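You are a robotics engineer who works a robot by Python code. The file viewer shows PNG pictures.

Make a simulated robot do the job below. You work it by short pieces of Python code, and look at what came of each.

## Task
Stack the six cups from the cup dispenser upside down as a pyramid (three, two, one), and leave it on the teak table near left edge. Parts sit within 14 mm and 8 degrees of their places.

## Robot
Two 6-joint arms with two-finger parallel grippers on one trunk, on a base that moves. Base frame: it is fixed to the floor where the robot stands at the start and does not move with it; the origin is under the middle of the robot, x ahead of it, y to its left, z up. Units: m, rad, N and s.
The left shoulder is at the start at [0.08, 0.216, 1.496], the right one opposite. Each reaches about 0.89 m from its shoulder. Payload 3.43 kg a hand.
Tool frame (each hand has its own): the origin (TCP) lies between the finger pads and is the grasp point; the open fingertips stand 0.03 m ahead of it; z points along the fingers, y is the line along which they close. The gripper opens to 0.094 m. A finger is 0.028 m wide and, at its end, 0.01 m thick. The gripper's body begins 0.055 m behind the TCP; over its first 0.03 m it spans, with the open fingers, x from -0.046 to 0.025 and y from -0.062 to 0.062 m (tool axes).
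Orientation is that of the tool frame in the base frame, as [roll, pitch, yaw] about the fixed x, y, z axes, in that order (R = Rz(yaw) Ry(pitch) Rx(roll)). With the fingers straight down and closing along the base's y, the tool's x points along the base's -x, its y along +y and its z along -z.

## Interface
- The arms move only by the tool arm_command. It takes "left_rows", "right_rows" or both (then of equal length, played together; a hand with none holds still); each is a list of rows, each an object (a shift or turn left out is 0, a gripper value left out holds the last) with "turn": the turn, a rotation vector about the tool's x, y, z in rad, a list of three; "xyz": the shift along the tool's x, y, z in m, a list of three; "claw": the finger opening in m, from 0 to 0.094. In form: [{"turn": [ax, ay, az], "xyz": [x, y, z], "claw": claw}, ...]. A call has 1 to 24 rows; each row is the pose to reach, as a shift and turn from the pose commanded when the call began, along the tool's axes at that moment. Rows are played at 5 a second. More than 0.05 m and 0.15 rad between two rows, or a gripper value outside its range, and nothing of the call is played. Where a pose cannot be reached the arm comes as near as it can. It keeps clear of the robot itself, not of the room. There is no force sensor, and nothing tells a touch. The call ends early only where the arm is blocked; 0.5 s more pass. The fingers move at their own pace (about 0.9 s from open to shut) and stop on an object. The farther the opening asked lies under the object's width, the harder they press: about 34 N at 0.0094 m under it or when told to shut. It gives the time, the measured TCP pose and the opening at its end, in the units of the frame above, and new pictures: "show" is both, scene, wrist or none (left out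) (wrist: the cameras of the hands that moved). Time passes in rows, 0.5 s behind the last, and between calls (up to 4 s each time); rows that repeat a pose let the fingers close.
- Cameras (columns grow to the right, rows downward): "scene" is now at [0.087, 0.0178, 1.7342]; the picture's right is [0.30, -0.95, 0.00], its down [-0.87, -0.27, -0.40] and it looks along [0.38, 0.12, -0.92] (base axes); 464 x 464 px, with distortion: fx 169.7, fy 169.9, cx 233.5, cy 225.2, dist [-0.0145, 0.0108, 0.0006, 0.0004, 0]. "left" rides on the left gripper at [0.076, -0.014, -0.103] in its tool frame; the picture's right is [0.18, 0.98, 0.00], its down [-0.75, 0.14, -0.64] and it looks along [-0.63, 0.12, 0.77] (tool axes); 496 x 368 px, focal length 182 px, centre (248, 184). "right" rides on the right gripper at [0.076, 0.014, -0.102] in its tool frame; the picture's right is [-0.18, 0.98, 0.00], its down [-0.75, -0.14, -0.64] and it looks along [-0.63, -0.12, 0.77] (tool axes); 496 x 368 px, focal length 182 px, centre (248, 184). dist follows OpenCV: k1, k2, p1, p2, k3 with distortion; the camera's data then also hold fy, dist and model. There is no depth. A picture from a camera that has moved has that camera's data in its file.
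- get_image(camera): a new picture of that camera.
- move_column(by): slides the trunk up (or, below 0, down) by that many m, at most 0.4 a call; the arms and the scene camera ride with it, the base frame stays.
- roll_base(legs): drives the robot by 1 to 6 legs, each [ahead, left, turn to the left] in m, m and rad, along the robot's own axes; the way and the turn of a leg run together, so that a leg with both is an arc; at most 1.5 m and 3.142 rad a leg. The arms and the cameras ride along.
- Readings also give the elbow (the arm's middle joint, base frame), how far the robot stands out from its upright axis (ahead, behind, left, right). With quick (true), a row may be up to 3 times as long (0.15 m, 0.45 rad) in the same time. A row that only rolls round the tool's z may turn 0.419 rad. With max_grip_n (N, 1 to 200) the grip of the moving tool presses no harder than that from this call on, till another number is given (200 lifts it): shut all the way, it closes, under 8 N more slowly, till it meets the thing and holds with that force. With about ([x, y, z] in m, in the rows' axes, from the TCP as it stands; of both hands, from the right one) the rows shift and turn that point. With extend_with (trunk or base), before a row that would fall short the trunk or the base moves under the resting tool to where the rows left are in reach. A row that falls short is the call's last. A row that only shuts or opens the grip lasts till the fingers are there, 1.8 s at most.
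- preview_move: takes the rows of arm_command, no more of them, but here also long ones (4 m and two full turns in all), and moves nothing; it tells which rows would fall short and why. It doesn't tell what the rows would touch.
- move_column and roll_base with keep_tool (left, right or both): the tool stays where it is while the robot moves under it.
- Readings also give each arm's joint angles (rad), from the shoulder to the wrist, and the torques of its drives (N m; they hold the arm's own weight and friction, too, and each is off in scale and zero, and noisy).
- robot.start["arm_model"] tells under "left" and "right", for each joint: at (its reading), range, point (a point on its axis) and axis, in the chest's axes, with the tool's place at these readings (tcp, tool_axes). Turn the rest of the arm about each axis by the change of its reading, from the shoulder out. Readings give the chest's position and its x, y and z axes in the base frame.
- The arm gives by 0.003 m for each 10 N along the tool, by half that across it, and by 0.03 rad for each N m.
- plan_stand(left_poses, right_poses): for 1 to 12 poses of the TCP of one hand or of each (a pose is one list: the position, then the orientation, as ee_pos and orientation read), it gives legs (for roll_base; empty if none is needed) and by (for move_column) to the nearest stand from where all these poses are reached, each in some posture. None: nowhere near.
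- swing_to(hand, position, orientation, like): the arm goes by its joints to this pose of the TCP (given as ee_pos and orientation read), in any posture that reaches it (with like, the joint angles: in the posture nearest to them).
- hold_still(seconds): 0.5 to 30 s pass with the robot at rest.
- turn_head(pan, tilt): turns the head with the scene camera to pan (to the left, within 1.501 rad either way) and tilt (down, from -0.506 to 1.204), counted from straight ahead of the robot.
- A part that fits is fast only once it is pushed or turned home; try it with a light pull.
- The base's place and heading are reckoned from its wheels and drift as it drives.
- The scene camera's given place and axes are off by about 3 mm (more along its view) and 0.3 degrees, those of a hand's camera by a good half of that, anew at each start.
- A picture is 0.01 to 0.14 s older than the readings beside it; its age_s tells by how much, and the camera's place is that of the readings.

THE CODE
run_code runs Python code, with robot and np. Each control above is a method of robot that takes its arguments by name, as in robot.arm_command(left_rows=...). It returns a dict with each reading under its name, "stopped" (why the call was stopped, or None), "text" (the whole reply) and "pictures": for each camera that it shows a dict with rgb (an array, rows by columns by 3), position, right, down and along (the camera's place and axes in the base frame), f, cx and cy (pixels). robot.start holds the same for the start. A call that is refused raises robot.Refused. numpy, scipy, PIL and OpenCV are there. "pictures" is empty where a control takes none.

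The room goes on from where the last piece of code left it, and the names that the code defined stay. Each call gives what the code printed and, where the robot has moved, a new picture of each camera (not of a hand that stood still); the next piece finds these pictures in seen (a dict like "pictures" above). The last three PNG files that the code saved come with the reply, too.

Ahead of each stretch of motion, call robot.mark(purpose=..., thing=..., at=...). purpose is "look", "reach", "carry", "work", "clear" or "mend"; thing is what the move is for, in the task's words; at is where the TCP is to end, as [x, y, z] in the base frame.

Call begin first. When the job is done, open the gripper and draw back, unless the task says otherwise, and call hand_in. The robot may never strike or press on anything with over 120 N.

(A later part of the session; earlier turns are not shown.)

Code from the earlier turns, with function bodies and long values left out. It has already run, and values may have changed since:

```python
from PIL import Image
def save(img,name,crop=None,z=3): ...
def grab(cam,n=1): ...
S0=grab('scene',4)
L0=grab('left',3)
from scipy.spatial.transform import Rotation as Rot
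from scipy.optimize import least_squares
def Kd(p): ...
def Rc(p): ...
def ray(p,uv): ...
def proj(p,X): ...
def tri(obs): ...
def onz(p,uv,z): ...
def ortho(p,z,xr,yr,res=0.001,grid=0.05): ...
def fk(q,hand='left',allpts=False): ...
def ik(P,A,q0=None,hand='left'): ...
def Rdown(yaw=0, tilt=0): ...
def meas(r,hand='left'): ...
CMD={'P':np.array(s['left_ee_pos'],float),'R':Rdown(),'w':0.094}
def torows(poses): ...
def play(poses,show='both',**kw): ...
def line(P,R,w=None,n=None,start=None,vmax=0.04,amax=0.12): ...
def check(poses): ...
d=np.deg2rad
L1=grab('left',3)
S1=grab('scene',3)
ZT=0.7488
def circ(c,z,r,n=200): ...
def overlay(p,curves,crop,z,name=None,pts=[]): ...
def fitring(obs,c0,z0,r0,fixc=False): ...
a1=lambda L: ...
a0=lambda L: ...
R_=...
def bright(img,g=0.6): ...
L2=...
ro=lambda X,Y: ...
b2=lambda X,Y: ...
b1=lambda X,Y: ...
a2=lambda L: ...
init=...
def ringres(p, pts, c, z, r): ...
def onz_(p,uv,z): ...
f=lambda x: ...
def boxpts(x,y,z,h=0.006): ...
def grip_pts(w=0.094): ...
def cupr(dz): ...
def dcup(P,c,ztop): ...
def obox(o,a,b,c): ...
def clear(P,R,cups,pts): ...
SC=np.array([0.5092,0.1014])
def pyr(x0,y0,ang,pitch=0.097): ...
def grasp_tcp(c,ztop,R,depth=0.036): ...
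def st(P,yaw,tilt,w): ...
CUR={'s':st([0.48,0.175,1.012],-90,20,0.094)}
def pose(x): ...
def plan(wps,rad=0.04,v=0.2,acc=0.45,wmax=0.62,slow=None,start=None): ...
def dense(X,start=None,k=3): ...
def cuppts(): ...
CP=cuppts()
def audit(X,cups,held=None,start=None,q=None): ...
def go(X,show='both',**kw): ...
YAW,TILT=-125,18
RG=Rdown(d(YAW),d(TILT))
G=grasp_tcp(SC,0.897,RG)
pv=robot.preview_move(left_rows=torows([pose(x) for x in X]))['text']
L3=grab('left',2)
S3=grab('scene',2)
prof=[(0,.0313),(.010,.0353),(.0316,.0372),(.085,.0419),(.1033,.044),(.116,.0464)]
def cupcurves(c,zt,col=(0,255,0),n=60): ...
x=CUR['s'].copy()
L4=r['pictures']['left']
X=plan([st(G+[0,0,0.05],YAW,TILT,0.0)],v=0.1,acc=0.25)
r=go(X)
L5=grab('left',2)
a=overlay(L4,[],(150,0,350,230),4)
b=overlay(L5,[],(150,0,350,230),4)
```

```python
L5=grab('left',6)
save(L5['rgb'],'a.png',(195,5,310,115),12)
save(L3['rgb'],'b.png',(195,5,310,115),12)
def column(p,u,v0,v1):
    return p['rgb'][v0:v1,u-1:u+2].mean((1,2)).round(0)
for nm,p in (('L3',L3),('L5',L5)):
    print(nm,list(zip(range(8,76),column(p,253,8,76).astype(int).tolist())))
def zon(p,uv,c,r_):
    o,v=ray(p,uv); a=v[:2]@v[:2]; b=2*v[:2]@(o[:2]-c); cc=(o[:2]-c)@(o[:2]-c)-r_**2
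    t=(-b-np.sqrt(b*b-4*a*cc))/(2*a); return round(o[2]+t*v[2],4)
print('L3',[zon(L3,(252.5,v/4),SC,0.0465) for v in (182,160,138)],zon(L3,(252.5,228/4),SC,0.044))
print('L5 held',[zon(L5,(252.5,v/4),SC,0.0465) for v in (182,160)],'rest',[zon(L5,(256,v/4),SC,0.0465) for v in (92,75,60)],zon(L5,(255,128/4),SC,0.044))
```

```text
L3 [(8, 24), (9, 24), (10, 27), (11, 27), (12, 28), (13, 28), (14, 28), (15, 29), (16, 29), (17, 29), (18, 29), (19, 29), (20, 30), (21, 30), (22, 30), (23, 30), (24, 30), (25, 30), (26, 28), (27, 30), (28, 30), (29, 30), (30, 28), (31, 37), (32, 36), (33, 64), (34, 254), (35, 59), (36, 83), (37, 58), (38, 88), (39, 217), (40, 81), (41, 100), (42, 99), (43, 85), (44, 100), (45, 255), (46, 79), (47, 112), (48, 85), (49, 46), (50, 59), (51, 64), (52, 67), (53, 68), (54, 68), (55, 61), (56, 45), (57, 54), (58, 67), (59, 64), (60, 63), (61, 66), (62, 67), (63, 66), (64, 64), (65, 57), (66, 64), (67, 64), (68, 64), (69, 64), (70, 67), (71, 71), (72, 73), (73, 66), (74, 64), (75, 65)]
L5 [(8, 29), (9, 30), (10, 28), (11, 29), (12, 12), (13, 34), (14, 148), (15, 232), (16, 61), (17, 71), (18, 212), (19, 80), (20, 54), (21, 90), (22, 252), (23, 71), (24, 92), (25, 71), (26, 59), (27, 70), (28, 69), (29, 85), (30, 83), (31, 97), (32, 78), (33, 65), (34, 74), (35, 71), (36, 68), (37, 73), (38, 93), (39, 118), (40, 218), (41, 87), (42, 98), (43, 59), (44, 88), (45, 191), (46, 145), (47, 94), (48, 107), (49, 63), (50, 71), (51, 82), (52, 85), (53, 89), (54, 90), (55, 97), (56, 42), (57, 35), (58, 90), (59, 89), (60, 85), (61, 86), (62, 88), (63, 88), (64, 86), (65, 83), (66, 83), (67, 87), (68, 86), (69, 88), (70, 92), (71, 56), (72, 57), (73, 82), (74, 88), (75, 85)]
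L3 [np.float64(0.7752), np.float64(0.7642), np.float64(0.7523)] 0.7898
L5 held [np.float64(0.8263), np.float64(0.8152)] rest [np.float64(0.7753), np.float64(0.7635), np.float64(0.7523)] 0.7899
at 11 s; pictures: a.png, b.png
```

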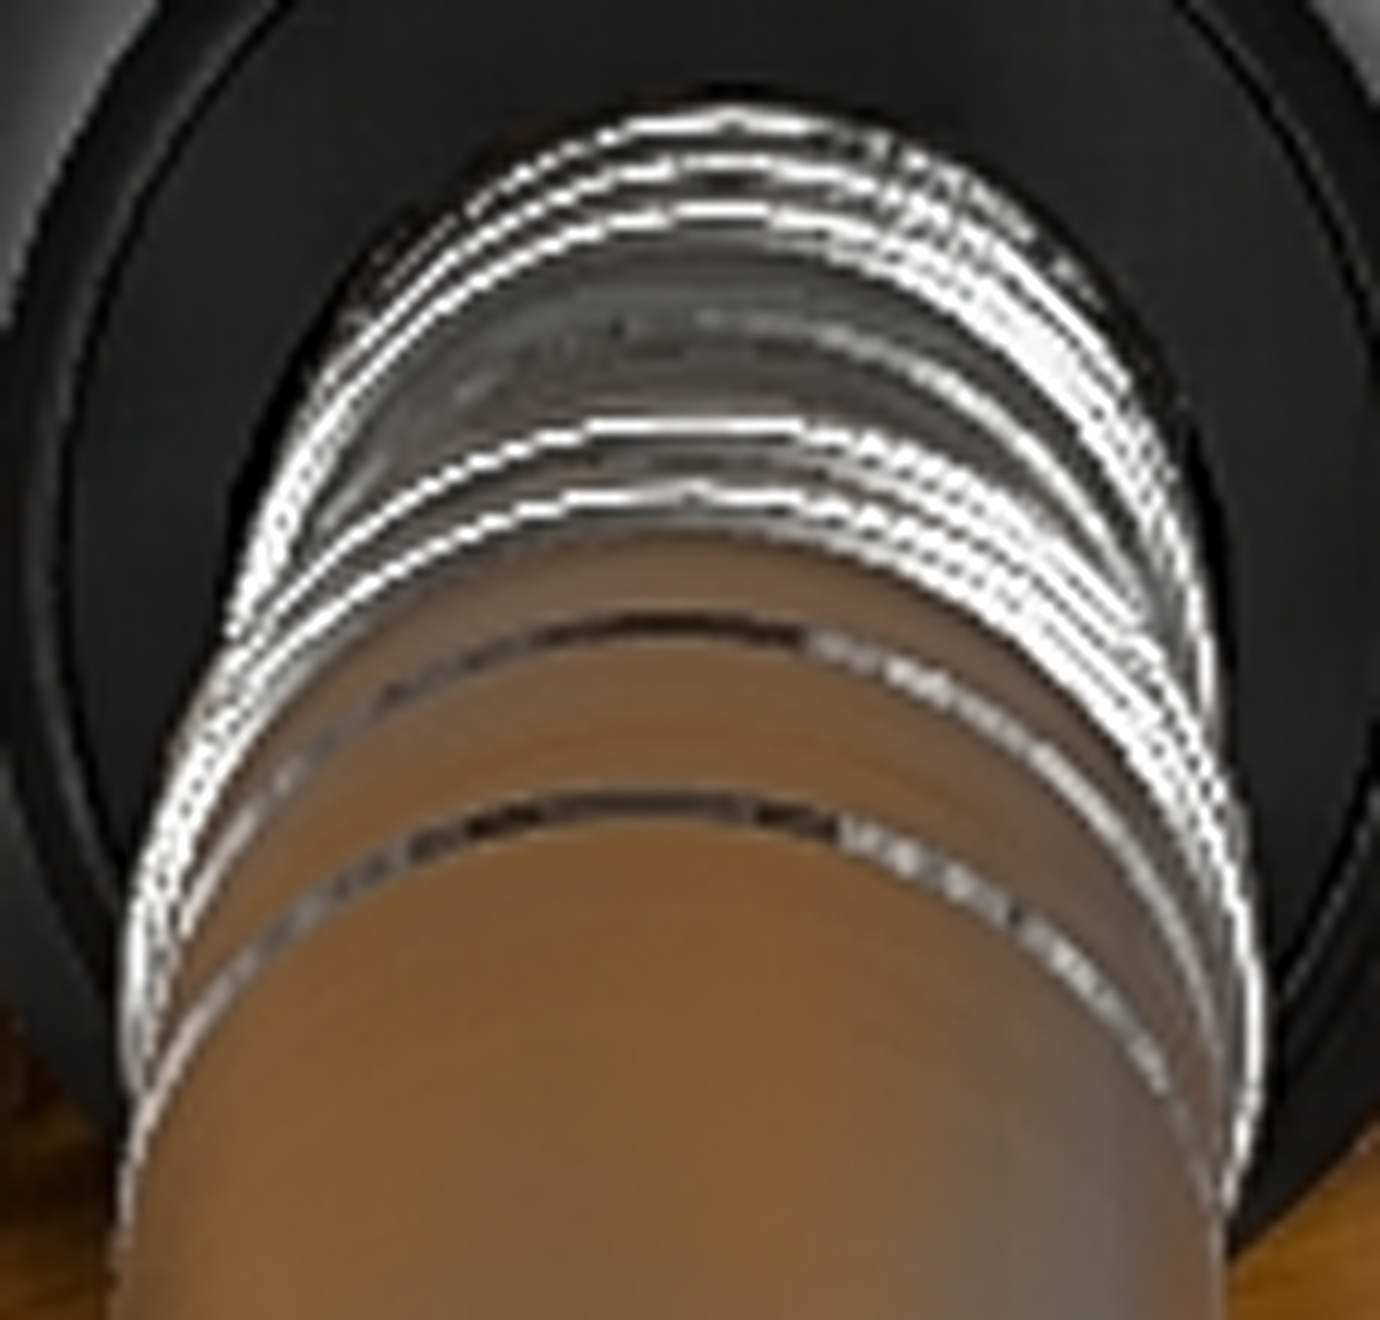

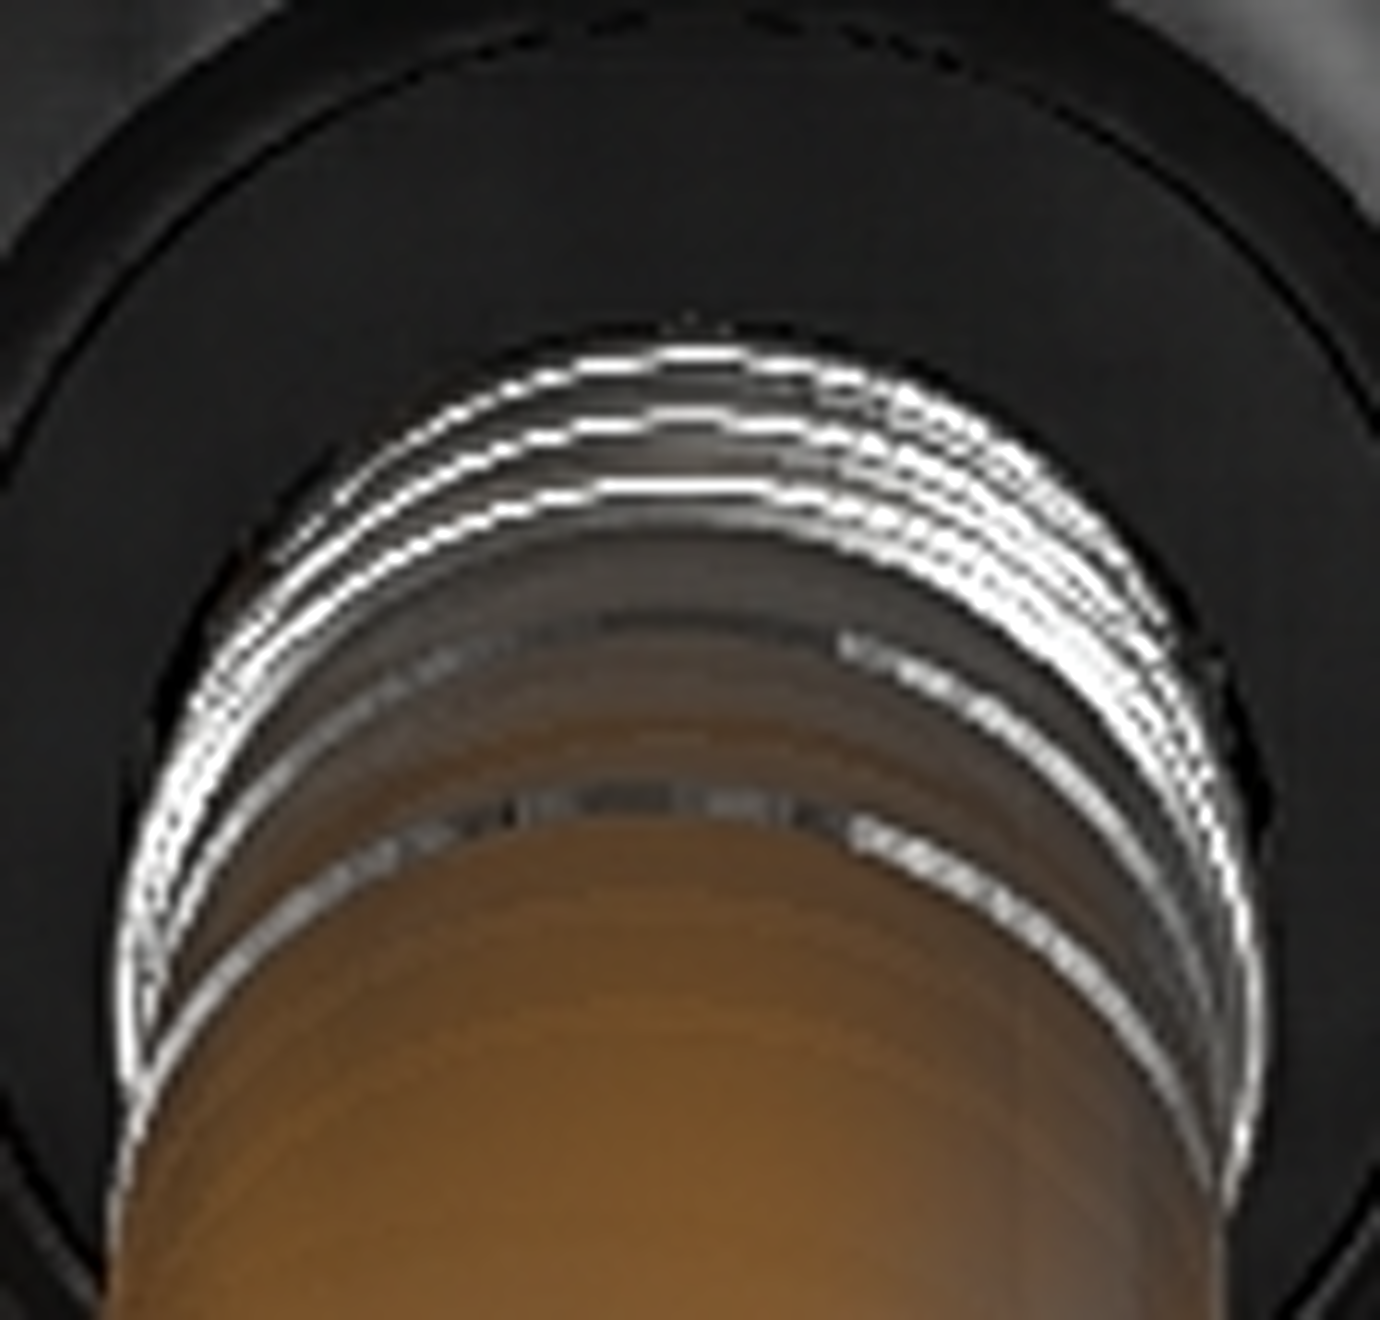

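```python
robot.mark(purpose='mend',thing='second cup stuck in cup 1',at=CUR['s'][:3].tolist())
r=go(np.array([CUR['s'].copy()]),max_grip_n=3)
L6=grab('left',3)
save(L6['rgb'],'a.png',(170,0,330,230),5)
print(list(zip(range(8,76),column(L6,253,8,76).astype(int).tolist())))
```

```text
t 11.6 stopped None P [0.5115 0.1078 0.9322] err mm [-1.6  0.8  0.3] rot err [ 0.0013  0.0033 -0.004 ] w 0.0762 q [-0.12, 0.34, 0.0, 1.225, 0.278, -1.716, -2.044] chest [0.0008, 0.0008, 1.4953]
[(8, 29), (9, 29), (10, 26), (11, 45), (12, 37), (13, 35), (14, 125), (15, 190), (16, 50), (17, 77), (18, 242), (19, 70), (20, 44), (21, 92), (22, 255), (23, 71), (24, 92), (25, 66), (26, 61), (27, 70), (28, 72), (29, 72), (30, 72), (31, 87), (32, 79), (33, 67), (34, 77), (35, 74), (36, 71), (37, 70), (38, 71), (39, 69), (40, 45), (41, 49), (42, 49), (43, 56), (44, 93), (45, 185), (46, 172), (47, 97), (48, 112), (49, 64), (50, 72), (51, 83), (52, 87), (53, 90), (54, 91), (55, 100), (56, 43), (57, 36), (58, 71), (59, 93), (60, 87), (61, 86), (62, 88), (63, 88), (64, 87), (65, 83), (66, 84), (67, 88), (68, 87), (69, 88), (70, 92), (71, 57), (72, 59), (73, 83), (74, 89), (75, 86)]
at 12 s; pictures: scene, a.png
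```

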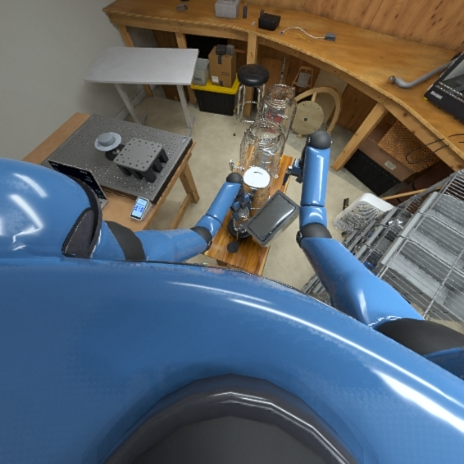

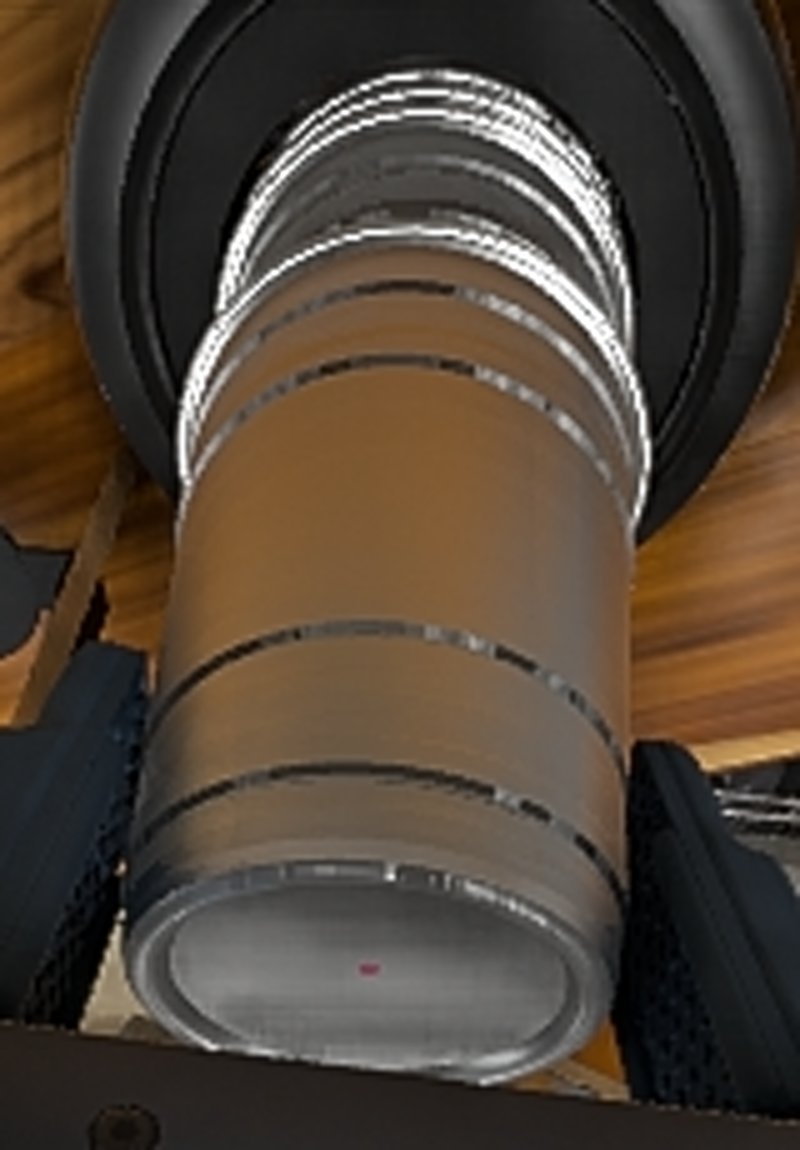

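```python
z12=lambda L:[np.array([195+x/12,5+y/12]) for x,y in L]; z4=lambda L:[np.array([100+x/4,y/4]) for x,y in L]
RR_={k:list(R_[k]) for k in ('top','ring1','ring2','ring3','ring4','rim1')}
RR_['rim1'].append((L3,z12([(690,487),(500,510),(350,598),(250,700),(165,820),(125,960),(135,1080),(900,525),(1100,660),(1200,820),(1250,950),(1250,1100)])))
RR_['ring4'].append((L3,z12([(690,622),(450,660),(290,778),(200,900),(880,660),(1000,725),(1130,860),(1200,1000)])))
RR_['ring3'].append((L3,z12([(650,800),(420,838),(280,925),(160,1060),(880,840),(1000,912),(1120,1030),(1200,1160)])))
RR_['ring2'].append((L3,z4([(570,499),(480,513),(410,562),(660,512),(735,552),(775,605)])))
RR_['ring1'].append((L3,z4([(570,613),(480,624),(410,655),(690,640),(760,688)])))
PTS={'pink':[(L1,(150+385/8,50+939/8)),(L0,(58/8,218/8)),(L2,(210+439/8,15+960/8)),(L3,(100+576/4,776/4))],
 'tab':[(L1,(150+768/8,50+772/8)),(L0,(924/8,856/8)),(L2,ro(500,822)),(L3,(100+1142/4,128/4))],
 'knot':[(L1,(756/3,178/3)),(L0,(862/5,100/5))],'screw':[(L1,(884/3,260/3)),(L0,(984/5,399/5))],'knot2':[(L1,(903/3,233/3)),(L0,(1024/5,381/5))],
 'screwN':[(L1,(243/3,90/3)),(L2,ro(1011,832)),(L3,(76.5,80))]}
def corr(p,x):
    R=Rc(p); q=dict(p); R2=R@Rot.from_rotvec(x[3:6]).as_matrix()
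    q['position']=p['position']+R@x[:3]; q['right'],q['down'],q['along']=R2.T; q['cx']=p['cx']+x[6]; q['cy']=p['cy']+x[6]
    return q
def fastring(p,pts,c,z,r):
    pts=np.array(pts); R=Rc(p); o=p['position']
    def pl(u):
        v=np.c_[(u[:,0]-p['cx'])/p['f'],(u[:,1]-p['cy'])/p['f'],np.ones(len(u))]@R.T
        return np.linalg.norm(o[:2]+v[:,:2]*((z-o[2])/v[:,2])[:,None]-c,axis=1)-r
    e=pl(pts); g=np.hypot(pl(pts+[.1,0])-e,pl(pts+[0,.1])-e)*10
    return e/g
ks=list(RR_); pk=list(PTS); views=[L0,L1,L2,L3]
def F(x):
    cam=x[:7]; c=x[7:9]; vo=x[9:21].reshape(4,3); ring=x[21:21+2*len(ks)].reshape(-1,2); X=x[21+2*len(ks):].reshape(-1,3)
    C={}
    for i,p in enumerate(views):
        q=corr(p,cam); q['position']=q['position']+vo[i]; C[id(p)]=q
    out=[cam[:3]/0.0012,cam[3:6]/0.002,[(cam[6]-.25)/0.3],vo.ravel()/0.0005]
    for k,(z,r_) in zip(ks,ring):
        for p,pts in RR_[k]: out.append(fastring(C[id(p)],pts,c,z,r_)/0.45)
    for k,P in zip(pk,X):
        for p,uv in PTS[k]: out.append((proj(C[id(p)],P)[0]-uv)/0.35)
    out.append((X[2:,2]-X[2:,2].mean())/0.0005); out.append((X[0,:2]-c)/0.0003)
    return np.concatenate(out)
x0=np.r_[np.zeros(7),SC,np.zeros(12),[v for k in ks for v in init[k]],np.concatenate([tri(PTS[k])[0] for k in pk])]
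sol=least_squares(F,x0,x_scale=0.001,loss='soft_l1'); xs=sol.x
sd=np.sqrt(np.diag(np.linalg.inv(sol.jac.T@sol.jac)))
print('cam',xs[:7].round(4),'axis',xs[7:9].round(4),'rms',np.sqrt(np.mean(sol.fun**2)))
for i,k in enumerate(ks): print(k,xs[21+2*i:23+2*i].round(4),sd[21+2*i:23+2*i].round(4))
print(dict(zip(pk,xs[21+2*len(ks):].reshape(-1,3).round(4).tolist())))
CAM=xs[:7]
# left table edge
for p,uvs in ((L0,[(1168/5,10/5),(1105/5,430/5),(1040/5,920/5)]),(L1,[(900/3,5/3),(955/3,205/3),(1055/3,570/3)])):
    print([onz(corr(p,CAM),uv,ZT)[:2].tolist() for uv in uvs])
print('corner',onz(S0,(190+6.0,180+71.5),ZT),onz(S1,(170+188/7,150+712/7),ZT), 'near edge',onz(corr(L2,CAM),ro(1165,1100),ZT),onz(corr(L2,CAM),ro(1042,712),ZT))
```

```text
cam [ 1.200e-03  3.000e-04  5.000e-04 -3.000e-04 -2.000e-04 -1.100e-03
  3.027e-01] axis [0.509  0.1037] rms 24.164964726762044
top [0.8981 0.0312] [0.0013 0.0002]
ring1 [0.888 0.035] [0.0014 0.0005]
ring2 [0.8666 0.0369] [0.0014 0.0004]
ring3 [0.8143 0.0417] [0.0016 0.0004]
ring4 [0.7941 0.043 ] [0.0017 0.0004]
rim1 [0.7836 0.0465] [0.0016 0.0003]
{'pink': [0.509, 0.1037, 0.8936], 'tab': [0.633, 0.0978, 0.7503], 'knot': [0.4761, 0.2222, 0.7508], 'screw': [0.5528, 0.26, 0.7508], 'knot2': [0.5441, 0.2747, 0.7508], 'screwN': [0.3078, 0.0372, 0.7509]}
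[[0.4386, 0.313], [0.5555, 0.3045], [0.8056, 0.291]]
[[0.4554, 0.3081], [0.5454, 0.3031], [0.9888, 0.2779]]
corner [0.2714 0.3095 0.7488] [0.2717 0.304  0.7488] near edge [0.2693 0.1569 0.7488] [ 0.254  -0.0889  0.7488]
at 12 s; pictures: none, as the robot has not moved
```

```python
for k in pk: print(k,tri(PTS[k]))
PTS['screwN']=[PTS['screwN'][0],PTS['screwN'][1]] if max(np.abs(tri(PTS['screwN'][:2])[1]).ravel())<1.5 else [PTS['screwN'][1],PTS['screwN'][2]]
print(tri(PTS['screwN']))
x0=np.r_[np.zeros(7),SC,np.zeros(12),[v for k in ks for v in init[k]],np.concatenate([tri(PTS[k])[0] for k in pk])]
sol=least_squares(F,x0,x_scale=0.001,loss='soft_l1'); xs=sol.x
sd=np.sqrt(np.diag(np.linalg.inv(sol.jac.T@sol.jac)))
print('cam',xs[:7].round(4).tolist(),'axis',xs[7:9].round(4),'rms',np.sqrt(np.mean(sol.fun**2)),np.abs(sol.fun).max())
for i,k in enumerate(ks): print(k,xs[21+2*i:23+2*i].round(4),sd[21+2*i:23+2*i].round(4))
print(dict(zip(pk,xs[21+2*len(ks):].reshape(-1,3).round(4).tolist())))
CAM=xs[:7]
```

```text
pink (array([0.5084, 0.1039, 0.894 ]), [[0.1, 0.2], [1.3, -0.0], [-0.5, -0.3], [1.2, 1.3]])
tab (array([0.6328, 0.0981, 0.751 ]), [[-0.0, 0.3], [0.5, 0.1], [-0.5, -0.5], [0.8, 1.0]])
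knot (array([0.476 , 0.2213, 0.7492]), [[-0.3, 0.3], [0.5, 0.1]])
screw (array([0.5533, 0.2593, 0.7489]), [[-0.3, 0.2], [0.3, 0.0]])
knot2 (array([0.5447, 0.2739, 0.7485]), [[-0.4, 0.3], [0.4, 0.0]])
screwN (array([0.3602, 0.151 , 0.8471]), [[49.5, 17.4], [-4.1, -33.7], [10.7, 73.9]])
(array([0.3046, 0.0278, 0.7419]), [[-0.5, 0.2], [0.2, -0.4]])
cam [0.0014, 0.0003, 0.0005, -0.0001, -0.0002, -0.0021, 0.3709] axis [0.5091 0.1038] rms 0.8263707277529111 3.2462262622305285
top [0.8982 0.0312] [0.0013 0.0002]
ring1 [0.8881 0.035 ] [0.0014 0.0005]
ring2 [0.8666 0.0369] [0.0014 0.0004]
ring3 [0.8143 0.0417] [0.0016 0.0004]
ring4 [0.7942 0.0429] [0.0016 0.0004]
rim1 [0.7836 0.0465] [0.0015 0.0003]
{'pink': [0.5091, 0.1037, 0.8936], 'tab': [0.633, 0.0978, 0.7502], 'knot': [0.4764, 0.2214, 0.7489], 'screw': [0.5535, 0.2595, 0.7488], 'knot2': [0.5447, 0.2742, 0.7488], 'screwN': [0.3072, 0.0337, 0.7487]}
at 12 s; pictures: none, as the robot has not moved
```

```python
SC=np.array([0.5091,0.1036]); ZS=0.8982; CH=0.117
off=np.array([-0.0011,0.0007,-0.0003]); CMD['P']=CMD['P']+off; CUR['s'][:3]+=off
HELD=RG.T@(np.r_[SC,ZS]-(G+off)); print('held',HELD.round(4))
ANG=d(-3.1); PY=pyr(0.435,0.2492,ANG,0.097)
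ORDER=[PY[2],PY[1],PY[0],PY[4],PY[3],PY[5]]
print(np.round(ORDER,4))
def cst(top,yaw,tilt,w,held=None):
    held=HELD if held is None else held
    return st(np.array(top)-Rdown(d(yaw),d(tilt))@held,yaw,tilt,w)
PYAW=-30
T=ORDER[0]
wps=[cst(np.r_[SC,ZS+CH+0.022],YAW+3,TILT,0),cst([0.47,0.215,ZS+CH+0.012],-85,TILT,0),cst(T+[0,0,0.06],PYAW-3,TILT,0),cst(T+[0,0,0.0003],PYAW,TILT,0)]
X=plan(wps,rad=[0.022,0.06,0.04],v=0.19,wmax=0.68,slow=(0.015,0.045))
audit(X,[],HELD)
print('vs stack',[round(dcup(CP+pose(x)[0]+pose(x)[1]@HELD,SC,ZS)*1000) for x in X])
print(X.round(3))
print(robot.preview_move(left_rows=torows([pose(x) for x in X]))['text'])
```

```text
held [-0.0099 -0.     -0.0142]
[[0.3381 0.2544 0.8658]
 [0.435  0.2492 0.8658]
 [0.5319 0.244  0.8658]
 [0.3866 0.2518 0.9828]
 [0.4834 0.2466 0.9828]
 [0.435  0.2492 1.0998]]
rows 18 joint margin 0.05 hand clear(machine,jar,cups) [  28.   39. 9000.] cup clear [  14.   85. 9000.] q [ 0.35 -0.36  0.    1.73  0.26 -1.18 -0.95]
vs stack [5, 8, 14, 19, 17, 15, 17, 33, 49, 64, 78, 94, 110, 127, 134, 136, 137, 138]
[[ 0.512  0.108  0.94  -2.176  0.314  0.   ]
 [ 0.512  0.108  0.967 -2.161  0.314  0.   ]
 [ 0.512  0.108  1.004 -2.137  0.314  0.   ]
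 [ 0.504  0.128  1.019 -2.012  0.314  0.   ]
 [ 0.495  0.152  1.017 -1.878  0.314  0.   ]
 [ 0.486  0.175  1.014 -1.743  0.314  0.   ]
 [ 0.475  0.194  1.01  -1.609  0.314  0.   ]
 [ 0.462  0.21   1.002 -1.474  0.314  0.   ]
 [ 0.446  0.223  0.992 -1.34   0.314  0.   ]
 [ 0.428  0.231  0.979 -1.205  0.314  0.   ]
 [ 0.408  0.237  0.964 -1.071  0.314  0.   ]
 [ 0.388  0.242  0.949 -0.936  0.314  0.   ]
 [ 0.368  0.248  0.934 -0.802  0.314  0.   ]
 [ 0.348  0.253  0.916 -0.667  0.314  0.   ]
 [ 0.335  0.257  0.884 -0.562  0.314  0.   ]
 [ 0.334  0.257  0.865 -0.537  0.314  0.   ]
 [ 0.334  0.257  0.856 -0.529  0.314  0.   ]
 [ 0.334  0.257  0.85  -0.524  0.314  0.   ]]
every row is in reach
at 12 s; pictures: scene
```

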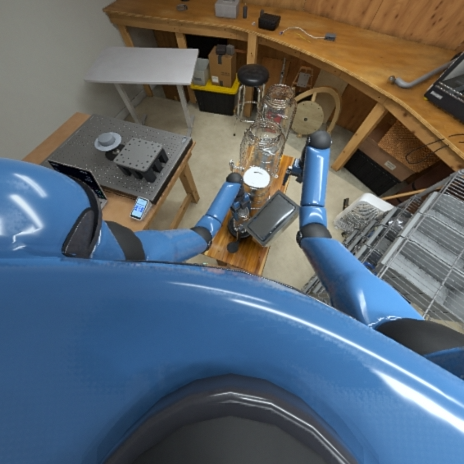

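```python
def plan(wps,rad=0.04,v=0.2,acc=0.45,wmax=0.68,slow=None,start=None,alat=0.35):
    W=[CUR['s'] if start is None else start]+list(wps)
    rads=rad if isinstance(rad,(list,tuple)) else [rad]*len(W)
    D=[W[0]]; VL=[v]
    def seg(a,b):
        for t in np.linspace(0,1,60)[1:]: D.append(a+(b-a)*t); VL.append(v)
    for i in range(1,len(W)-1):
        la=np.linalg.norm((W[i]-W[i-1])[:3]); lb=np.linalg.norm((W[i+1]-W[i])[:3]); r_=rads[i-1]
        a=W[i]+(W[i-1]-W[i])*min(r_/la,0.5 if i>1 else 0.9); b=W[i]+(W[i+1]-W[i])*min(r_/lb,0.5 if i<len(W)-2 else 0.9)
        seg(D[-1],a)
        for t in np.linspace(0,1,40)[1:]:
            D.append((1-t)**2*a+2*t*(1-t)*W[i]+t*t*b)
            d1=(2*(1-t)*(W[i]-a)+2*t*(b-W[i]))[:3]; d2=(2*(a-2*W[i]+b))[:3]
            k=np.linalg.norm(np.cross(d1,d2))/np.linalg.norm(d1)**3
            VL.append(min(v,np.sqrt(alat/max(k,1e-6))))
    seg(D[-1],W[-1]); D=np.array(D); vl=np.array(VL)
    dd=np.diff(D,axis=0); dp=np.linalg.norm(dd[:,:3],axis=1); ds=np.maximum(dp,np.hypot(dd[:,3],dd[:,4])*v/wmax)
    keep=np.r_[True,ds>1e-9]; D=D[keep]; vl=vl[keep]; dp=dp[ds>1e-9]; ds=ds[ds>1e-9]; S=np.r_[0,np.cumsum(ds)]
    vl[1:]=np.minimum(v,vl[1:]*ds/np.maximum(dp,1e-9))
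    if slow: vl[S>S[-1]-slow[0]]=slow[1]
    vl[0]=vl[-1]=0
    for i in range(1,len(S)): vl[i]=min(vl[i],np.sqrt(vl[i-1]**2+2*acc*ds[i-1]))
    for i in range(len(S)-2,-1,-1): vl[i]=min(vl[i],np.sqrt(vl[i+1]**2+2*acc*ds[i]))
    T=np.r_[0,np.cumsum(2*ds/(vl[1:]+vl[:-1]))]
    n=int(np.ceil(T[-1]/0.2)); ts=np.arange(1,n+1)*T[-1]/n
    return np.array([np.interp(ts,T,D[:,k]) for k in range(6)]).T
X=plan(wps,rad=[0.022,0.06,0.04],v=0.19,slow=(0.015,0.045))
print(len(X),X[:6].round(3))
robot.mark(purpose='carry',thing='cup 1 (bottom row, near end)',at=X[-1,:3].tolist())
r=go(X)
L7=grab('left',3); S7=grab('scene',2)
overlay(corr(L7,CAM),cupcurves(T[:2],T[2]),(100,0,400,230),4,'a.png')
save(L7['rgb'],'b.png',(195,5,310,115),10)
save(S7['rgb'],'c.png',(180,180,280,280),9)
print(list(zip(range(36,76),column(L7,253,36,76).astype(int).tolist())))
```

```text
19 [[ 0.512  0.108  0.941 -2.176  0.314  0.   ]
 [ 0.512  0.108  0.967 -2.161  0.314  0.   ]
 [ 0.512  0.108  0.999 -2.142  0.314  0.   ]
 [ 0.51   0.113  1.015 -2.101  0.314  0.   ]
 [ 0.504  0.128  1.019 -2.011  0.314  0.   ]
 [ 0.495  0.152  1.017 -1.877  0.314  0.   ]]
t 16.0 stopped None P [0.3336 0.2557 0.8494] err mm [-0.2 -1.3 -0.1] rot err [ 0.002  -0.0033 -0.0029] w 0.0759 q [0.351, -0.36, 0.0, 1.731, 0.26, -1.175, -0.955] chest [0.0004, 0.0008, 1.4953]
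[(36, 49), (37, 48), (38, 46), (39, 48), (40, 45), (41, 48), (42, 40), (43, 48), (44, 181), (45, 204), (46, 80), (47, 122), (48, 124), (49, 53), (50, 62), (51, 64), (52, 66), (53, 67), (54, 70), (55, 84), (56, 32), (57, 32), (58, 64), (59, 83), (60, 78), (61, 78), (62, 79), (63, 80), (64, 85), (65, 87), (66, 86), (67, 83), (68, 85), (69, 85), (70, 88), (71, 66), (72, 66), (73, 90), (74, 94), (75, 91)]
at 16 s; pictures: scene, left, a.png, b.png, c.png
```

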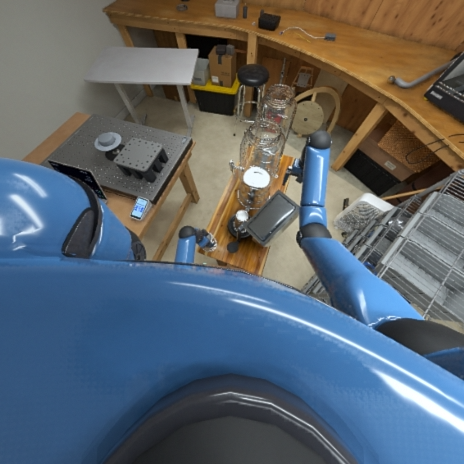

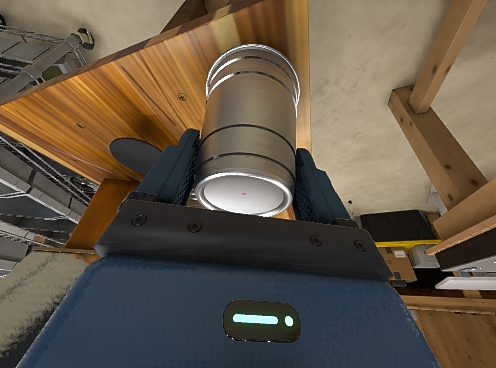

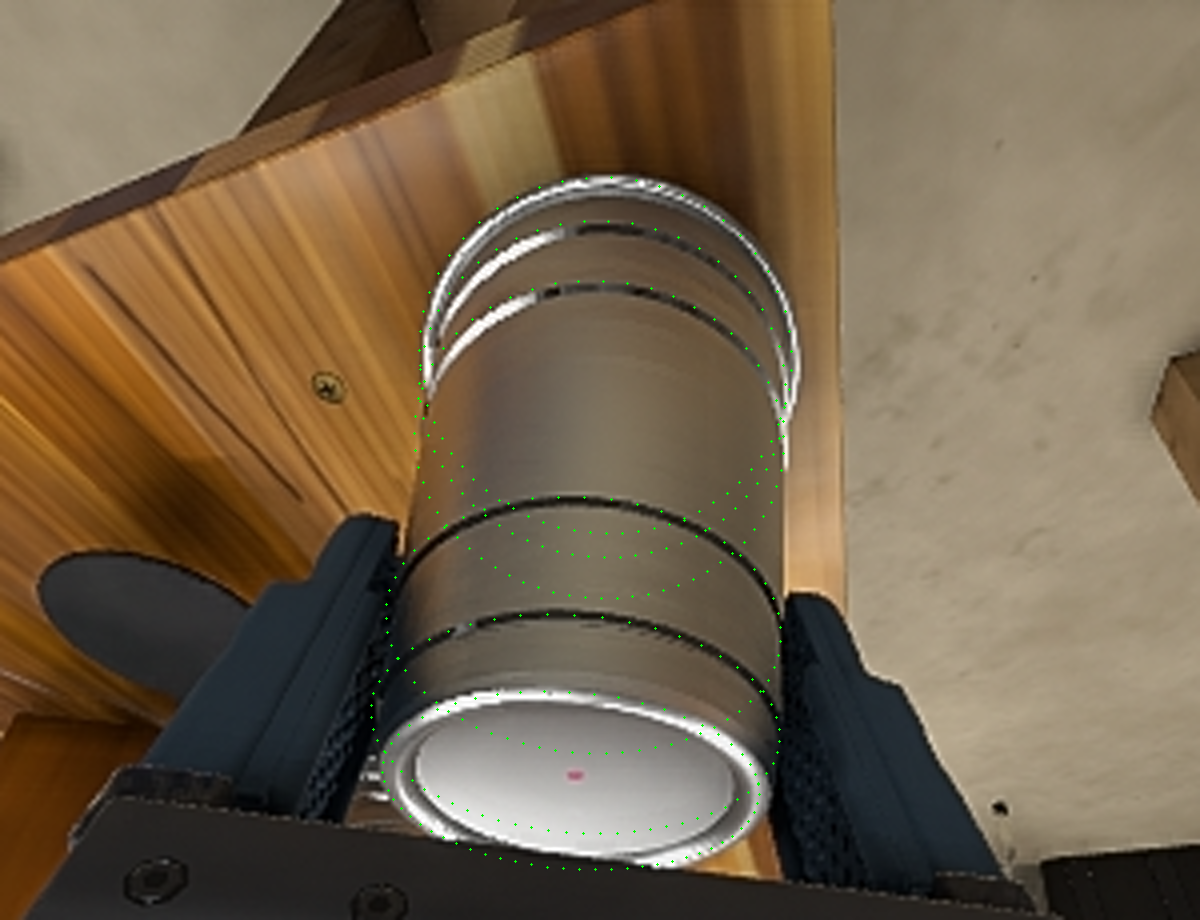

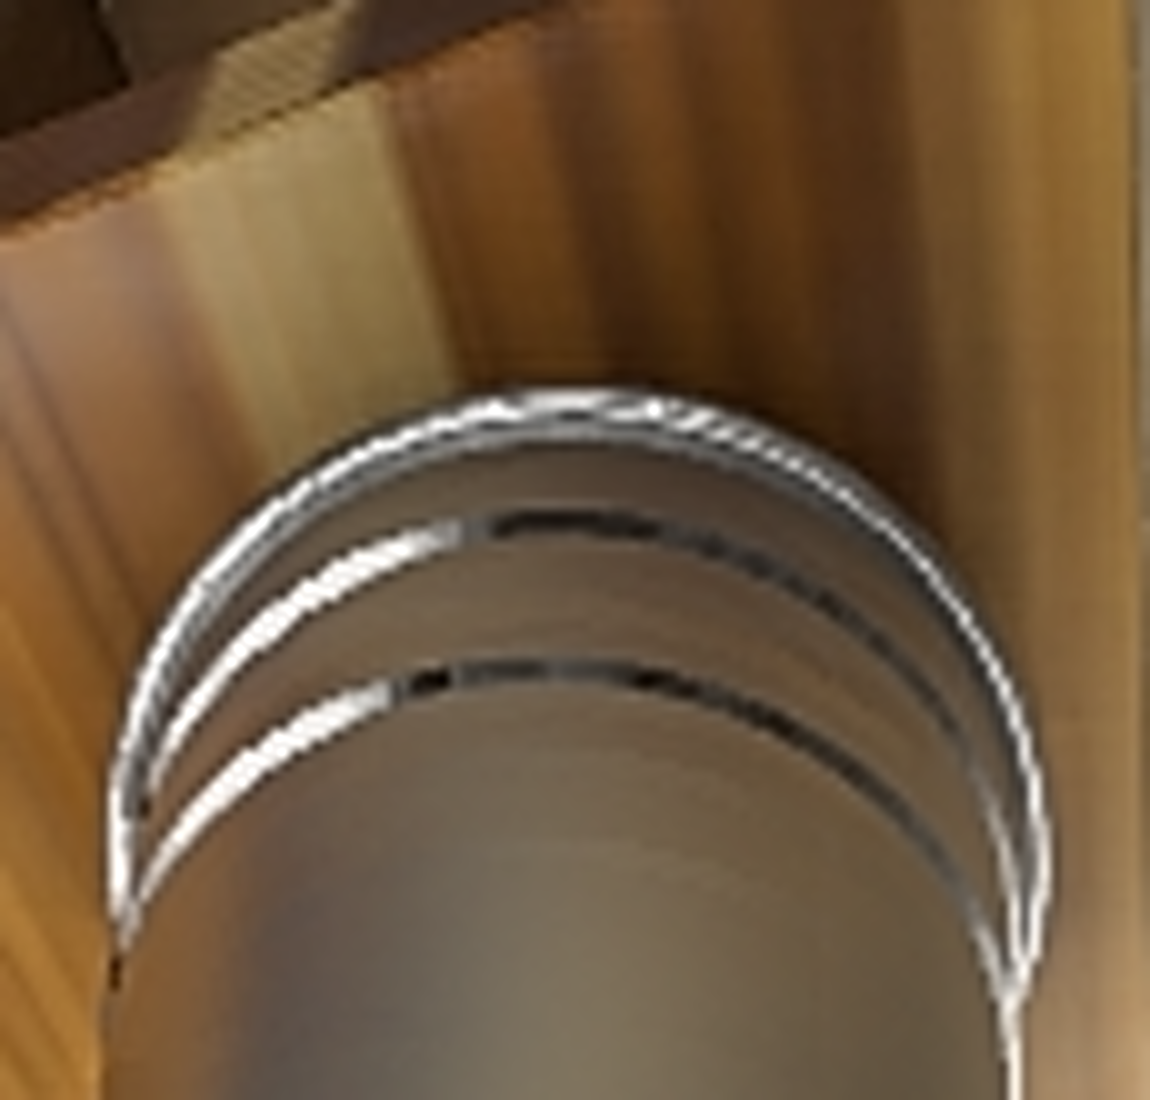

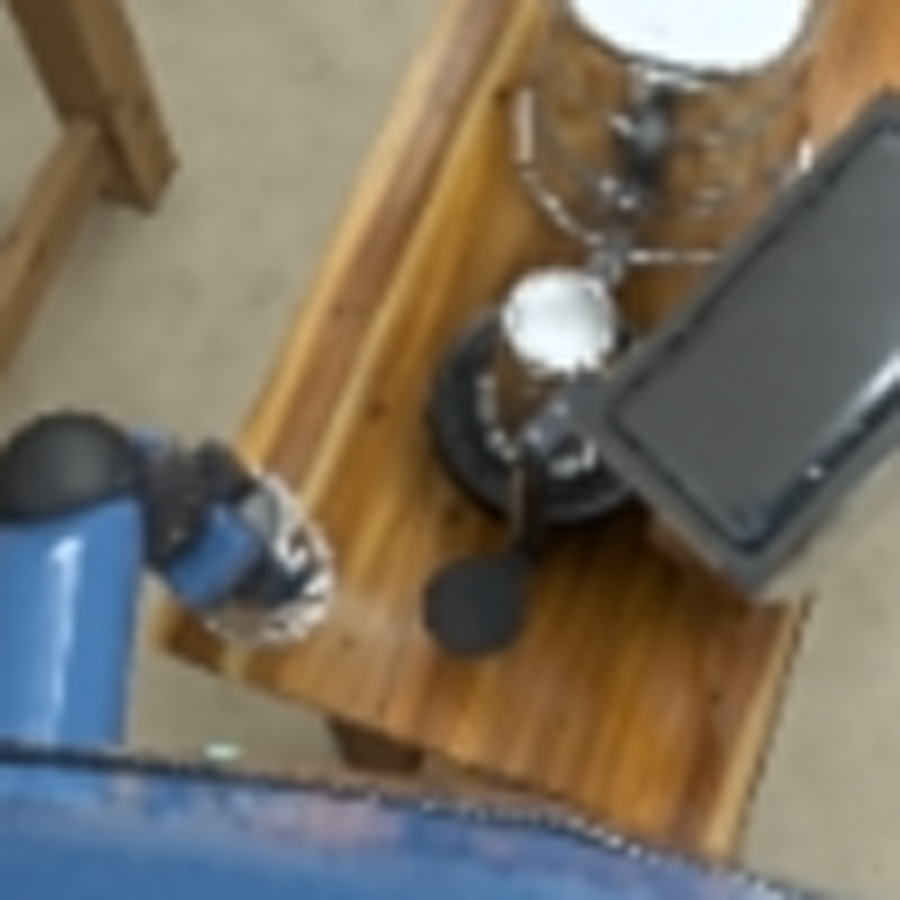

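```python
def pink(p,c=(244,194),h=14):
    im=p['rgb'][c[1]-h:c[1]+h,c[0]-h:c[0]+h].astype(float); m=np.clip(im[...,0]-im[...,1]-12,0,None)
    m=m*(im[...,2]>im[...,1]-2)
    yy,xx=np.mgrid[c[1]-h:c[1]+h,c[0]-h:c[0]+h]
    return np.array([(m*xx).sum(),(m*yy).sum()])/m.sum()+0.5
def release():
    x=CUR['s'].copy(); x[5]=0.094
    return go(np.array([x]),show='wrist')
robot.mark(purpose='clear',thing='cup 1',at=CUR['s'][:3].tolist())
r=release(); L8=grab('left',2)
for p in (L3,L4,L5,L6,L7,L8): print(pink(p).round(2))
print(list(zip(range(36,76),column(L8,253,36,76).astype(int).tolist())))
overlay(corr(L8,CAM),cupcurves(T[:2],T[2]),(100,0,400,230),4,'a.png');
```

```text
t 16.7 stopped None P [0.3338 0.2557 0.8491] err mm [-0.  -1.3 -0.4] rot err [ 0.002  -0.0033 -0.0029] w 0.0938 q [0.351, -0.36, 0.0, 1.73, 0.26, -1.175, -0.955] chest [0.0006, 0.0008, 1.4953]
[243.96 194.05]
[243.83 193.95]
[243.83 193.95]
[243.82 193.92]
[243.88 193.9 ]
[244.57 193.28]
[(36, 48), (37, 46), (38, 48), (39, 47), (40, 46), (41, 48), (42, 48), (43, 92), (44, 190), (45, 244), (46, 90), (47, 130), (48, 96), (49, 56), (50, 61), (51, 65), (52, 66), (53, 68), (54, 72), (55, 74), (56, 60), (57, 58), (58, 85), (59, 80), (60, 80), (61, 81), (62, 83), (63, 83), (64, 88), (65, 90), (66, 91), (67, 88), (68, 88), (69, 92), (70, 78), (71, 63), (72, 63), (73, 103), (74, 97), (75, 97)]
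at 17 s; pictures: scene, left, a.png
```

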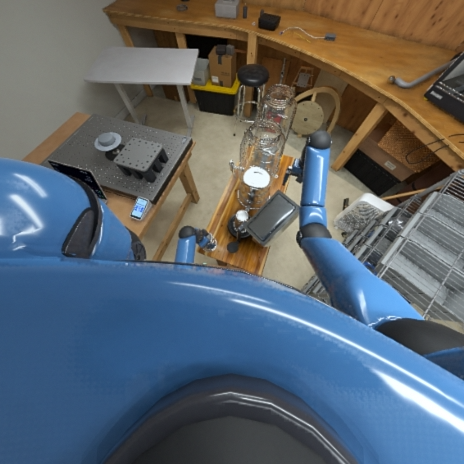

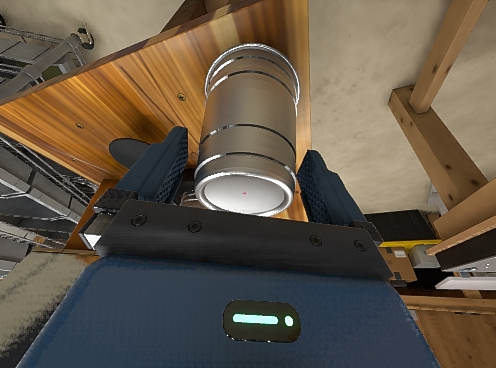

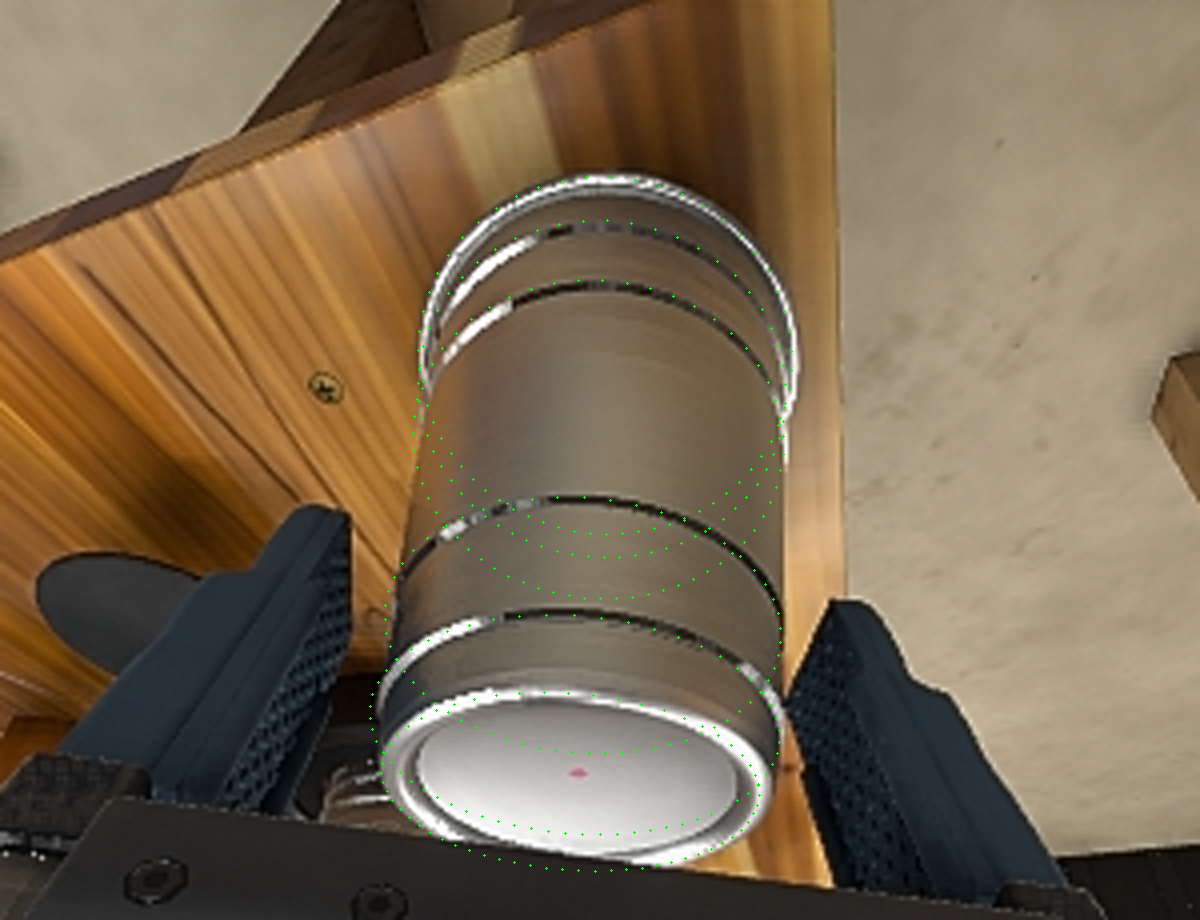

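```python
PLACED=[ORDER[0]]
def back_path(via,zc=0.062,yaw=None):
    yaw=YAW if yaw is None else yaw
    c0=CUR['s'].copy(); up=c0.copy(); up[2]+=zc; up[3]+=d(-3)
    top=np.r_[SC,ZS]
    w=[up]+via+[cst(top+[0,0.003,0.07],yaw+4,TILT,0.094),cst(top,yaw,TILT,0.094)]
    return plan(w,rad=[0.025]+[0.06]*len(via)+[0.03],v=0.2,slow=(0.02,0.09))
X=back_path([st([0.485,0.185,0.955],-100,TILT,0.094)])
audit(X,PLACED+[np.r_[SC,ZS]])
pv=robot.preview_move(left_rows=torows([pose(x) for x in X]))['text']; print(pv)
print(X.round(3))
```

```text
rows 18 joint margin 0.23 hand clear(machine,jar,cups) [28. 39.  8.] cup clear  q [-0.12  0.37  0.    1.01  0.28 -1.54 -2.09]
every row is in reach
[[ 0.334  0.257  0.858 -0.531  0.314  0.094]
 [ 0.334  0.257  0.884 -0.553  0.314  0.094]
 [ 0.338  0.255  0.905 -0.605  0.314  0.094]
 [ 0.352  0.248  0.917 -0.716  0.314  0.094]
 [ 0.369  0.24   0.922 -0.851  0.314  0.094]
 [ 0.387  0.232  0.927 -0.987  0.314  0.094]
 [ 0.404  0.223  0.932 -1.122  0.314  0.094]
 [ 0.422  0.215  0.937 -1.257  0.314  0.094]
 [ 0.439  0.207  0.942 -1.392  0.314  0.094]
 [ 0.456  0.197  0.946 -1.527  0.314  0.094]
 [ 0.472  0.185  0.95  -1.662  0.314  0.094]
 [ 0.487  0.169  0.953 -1.798  0.314  0.094]
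 [ 0.499  0.147  0.953 -1.933  0.314  0.094]
 [ 0.507  0.124  0.949 -2.049  0.314  0.094]
 [ 0.511  0.112  0.935 -2.118  0.314  0.094]
 [ 0.512  0.109  0.91  -2.154  0.314  0.094]
 [ 0.512  0.108  0.891 -2.173  0.314  0.094]
 [ 0.512  0.108  0.882 -2.182  0.314  0.094]]
at 17 s; pictures: scene
```

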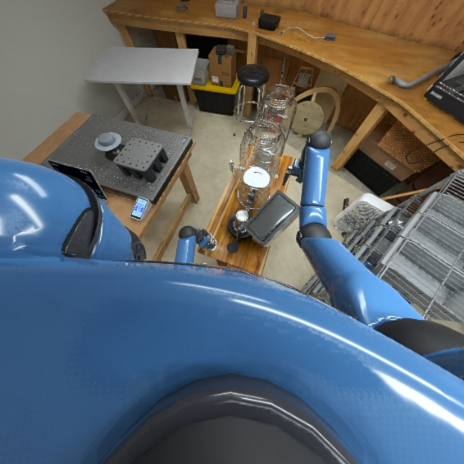

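```python
def back_path(via,zc=0.07,yaw=None):
    yaw=YAW if yaw is None else yaw
    c0=CUR['s'].copy(); up=c0.copy(); up[2]+=zc; up[3]+=d(-3)
    top=np.r_[SC,ZS]
    w=[up]+via+[cst(top+[0,0.001,0.078],yaw+4,TILT,0.094),cst(top,yaw,TILT,0.094)]
    return plan(w,rad=[0.025]+[0.06]*len(via)+[0.03],v=0.2,slow=(0.015,0.09))
X=back_path([st([0.485,0.185,0.96],-100,TILT,0.094)])
audit(X,PLACED+[np.r_[SC,ZS]])
robot.mark(purpose='reach',thing='cup 2 in the cup dispenser',at=X[-1,:3].tolist())
r=go(X); La=grab('left',2); print(pink(La))
overlay(corr(La,CAM),cupcurves(SC,ZS),(100,0,400,230),4,'a.png');
```

```text
rows 19 joint margin 0.22 hand clear(machine,jar,cups) [28. 39.  8.] cup clear  q [-0.12  0.37  0.    1.01  0.28 -1.54 -2.09]
t 20.9 stopped None P [0.5128 0.1073 0.8801] err mm [ 0.8 -0.4 -1.5] rot err [-0.0023  0.0034 -0.0024] w 0.0938 q [-0.119, 0.375, 0.0, 1.011, 0.278, -1.541, -2.096] chest [0.0009, 0.0007, 1.4953]
code26:6: RuntimeWarning: invalid value encountered in divide
  return np.array([(m*xx).sum(),(m*yy).sum()])/m.sum()+0.5
[nan nan]
at 21 s; pictures: scene, left, a.png
```

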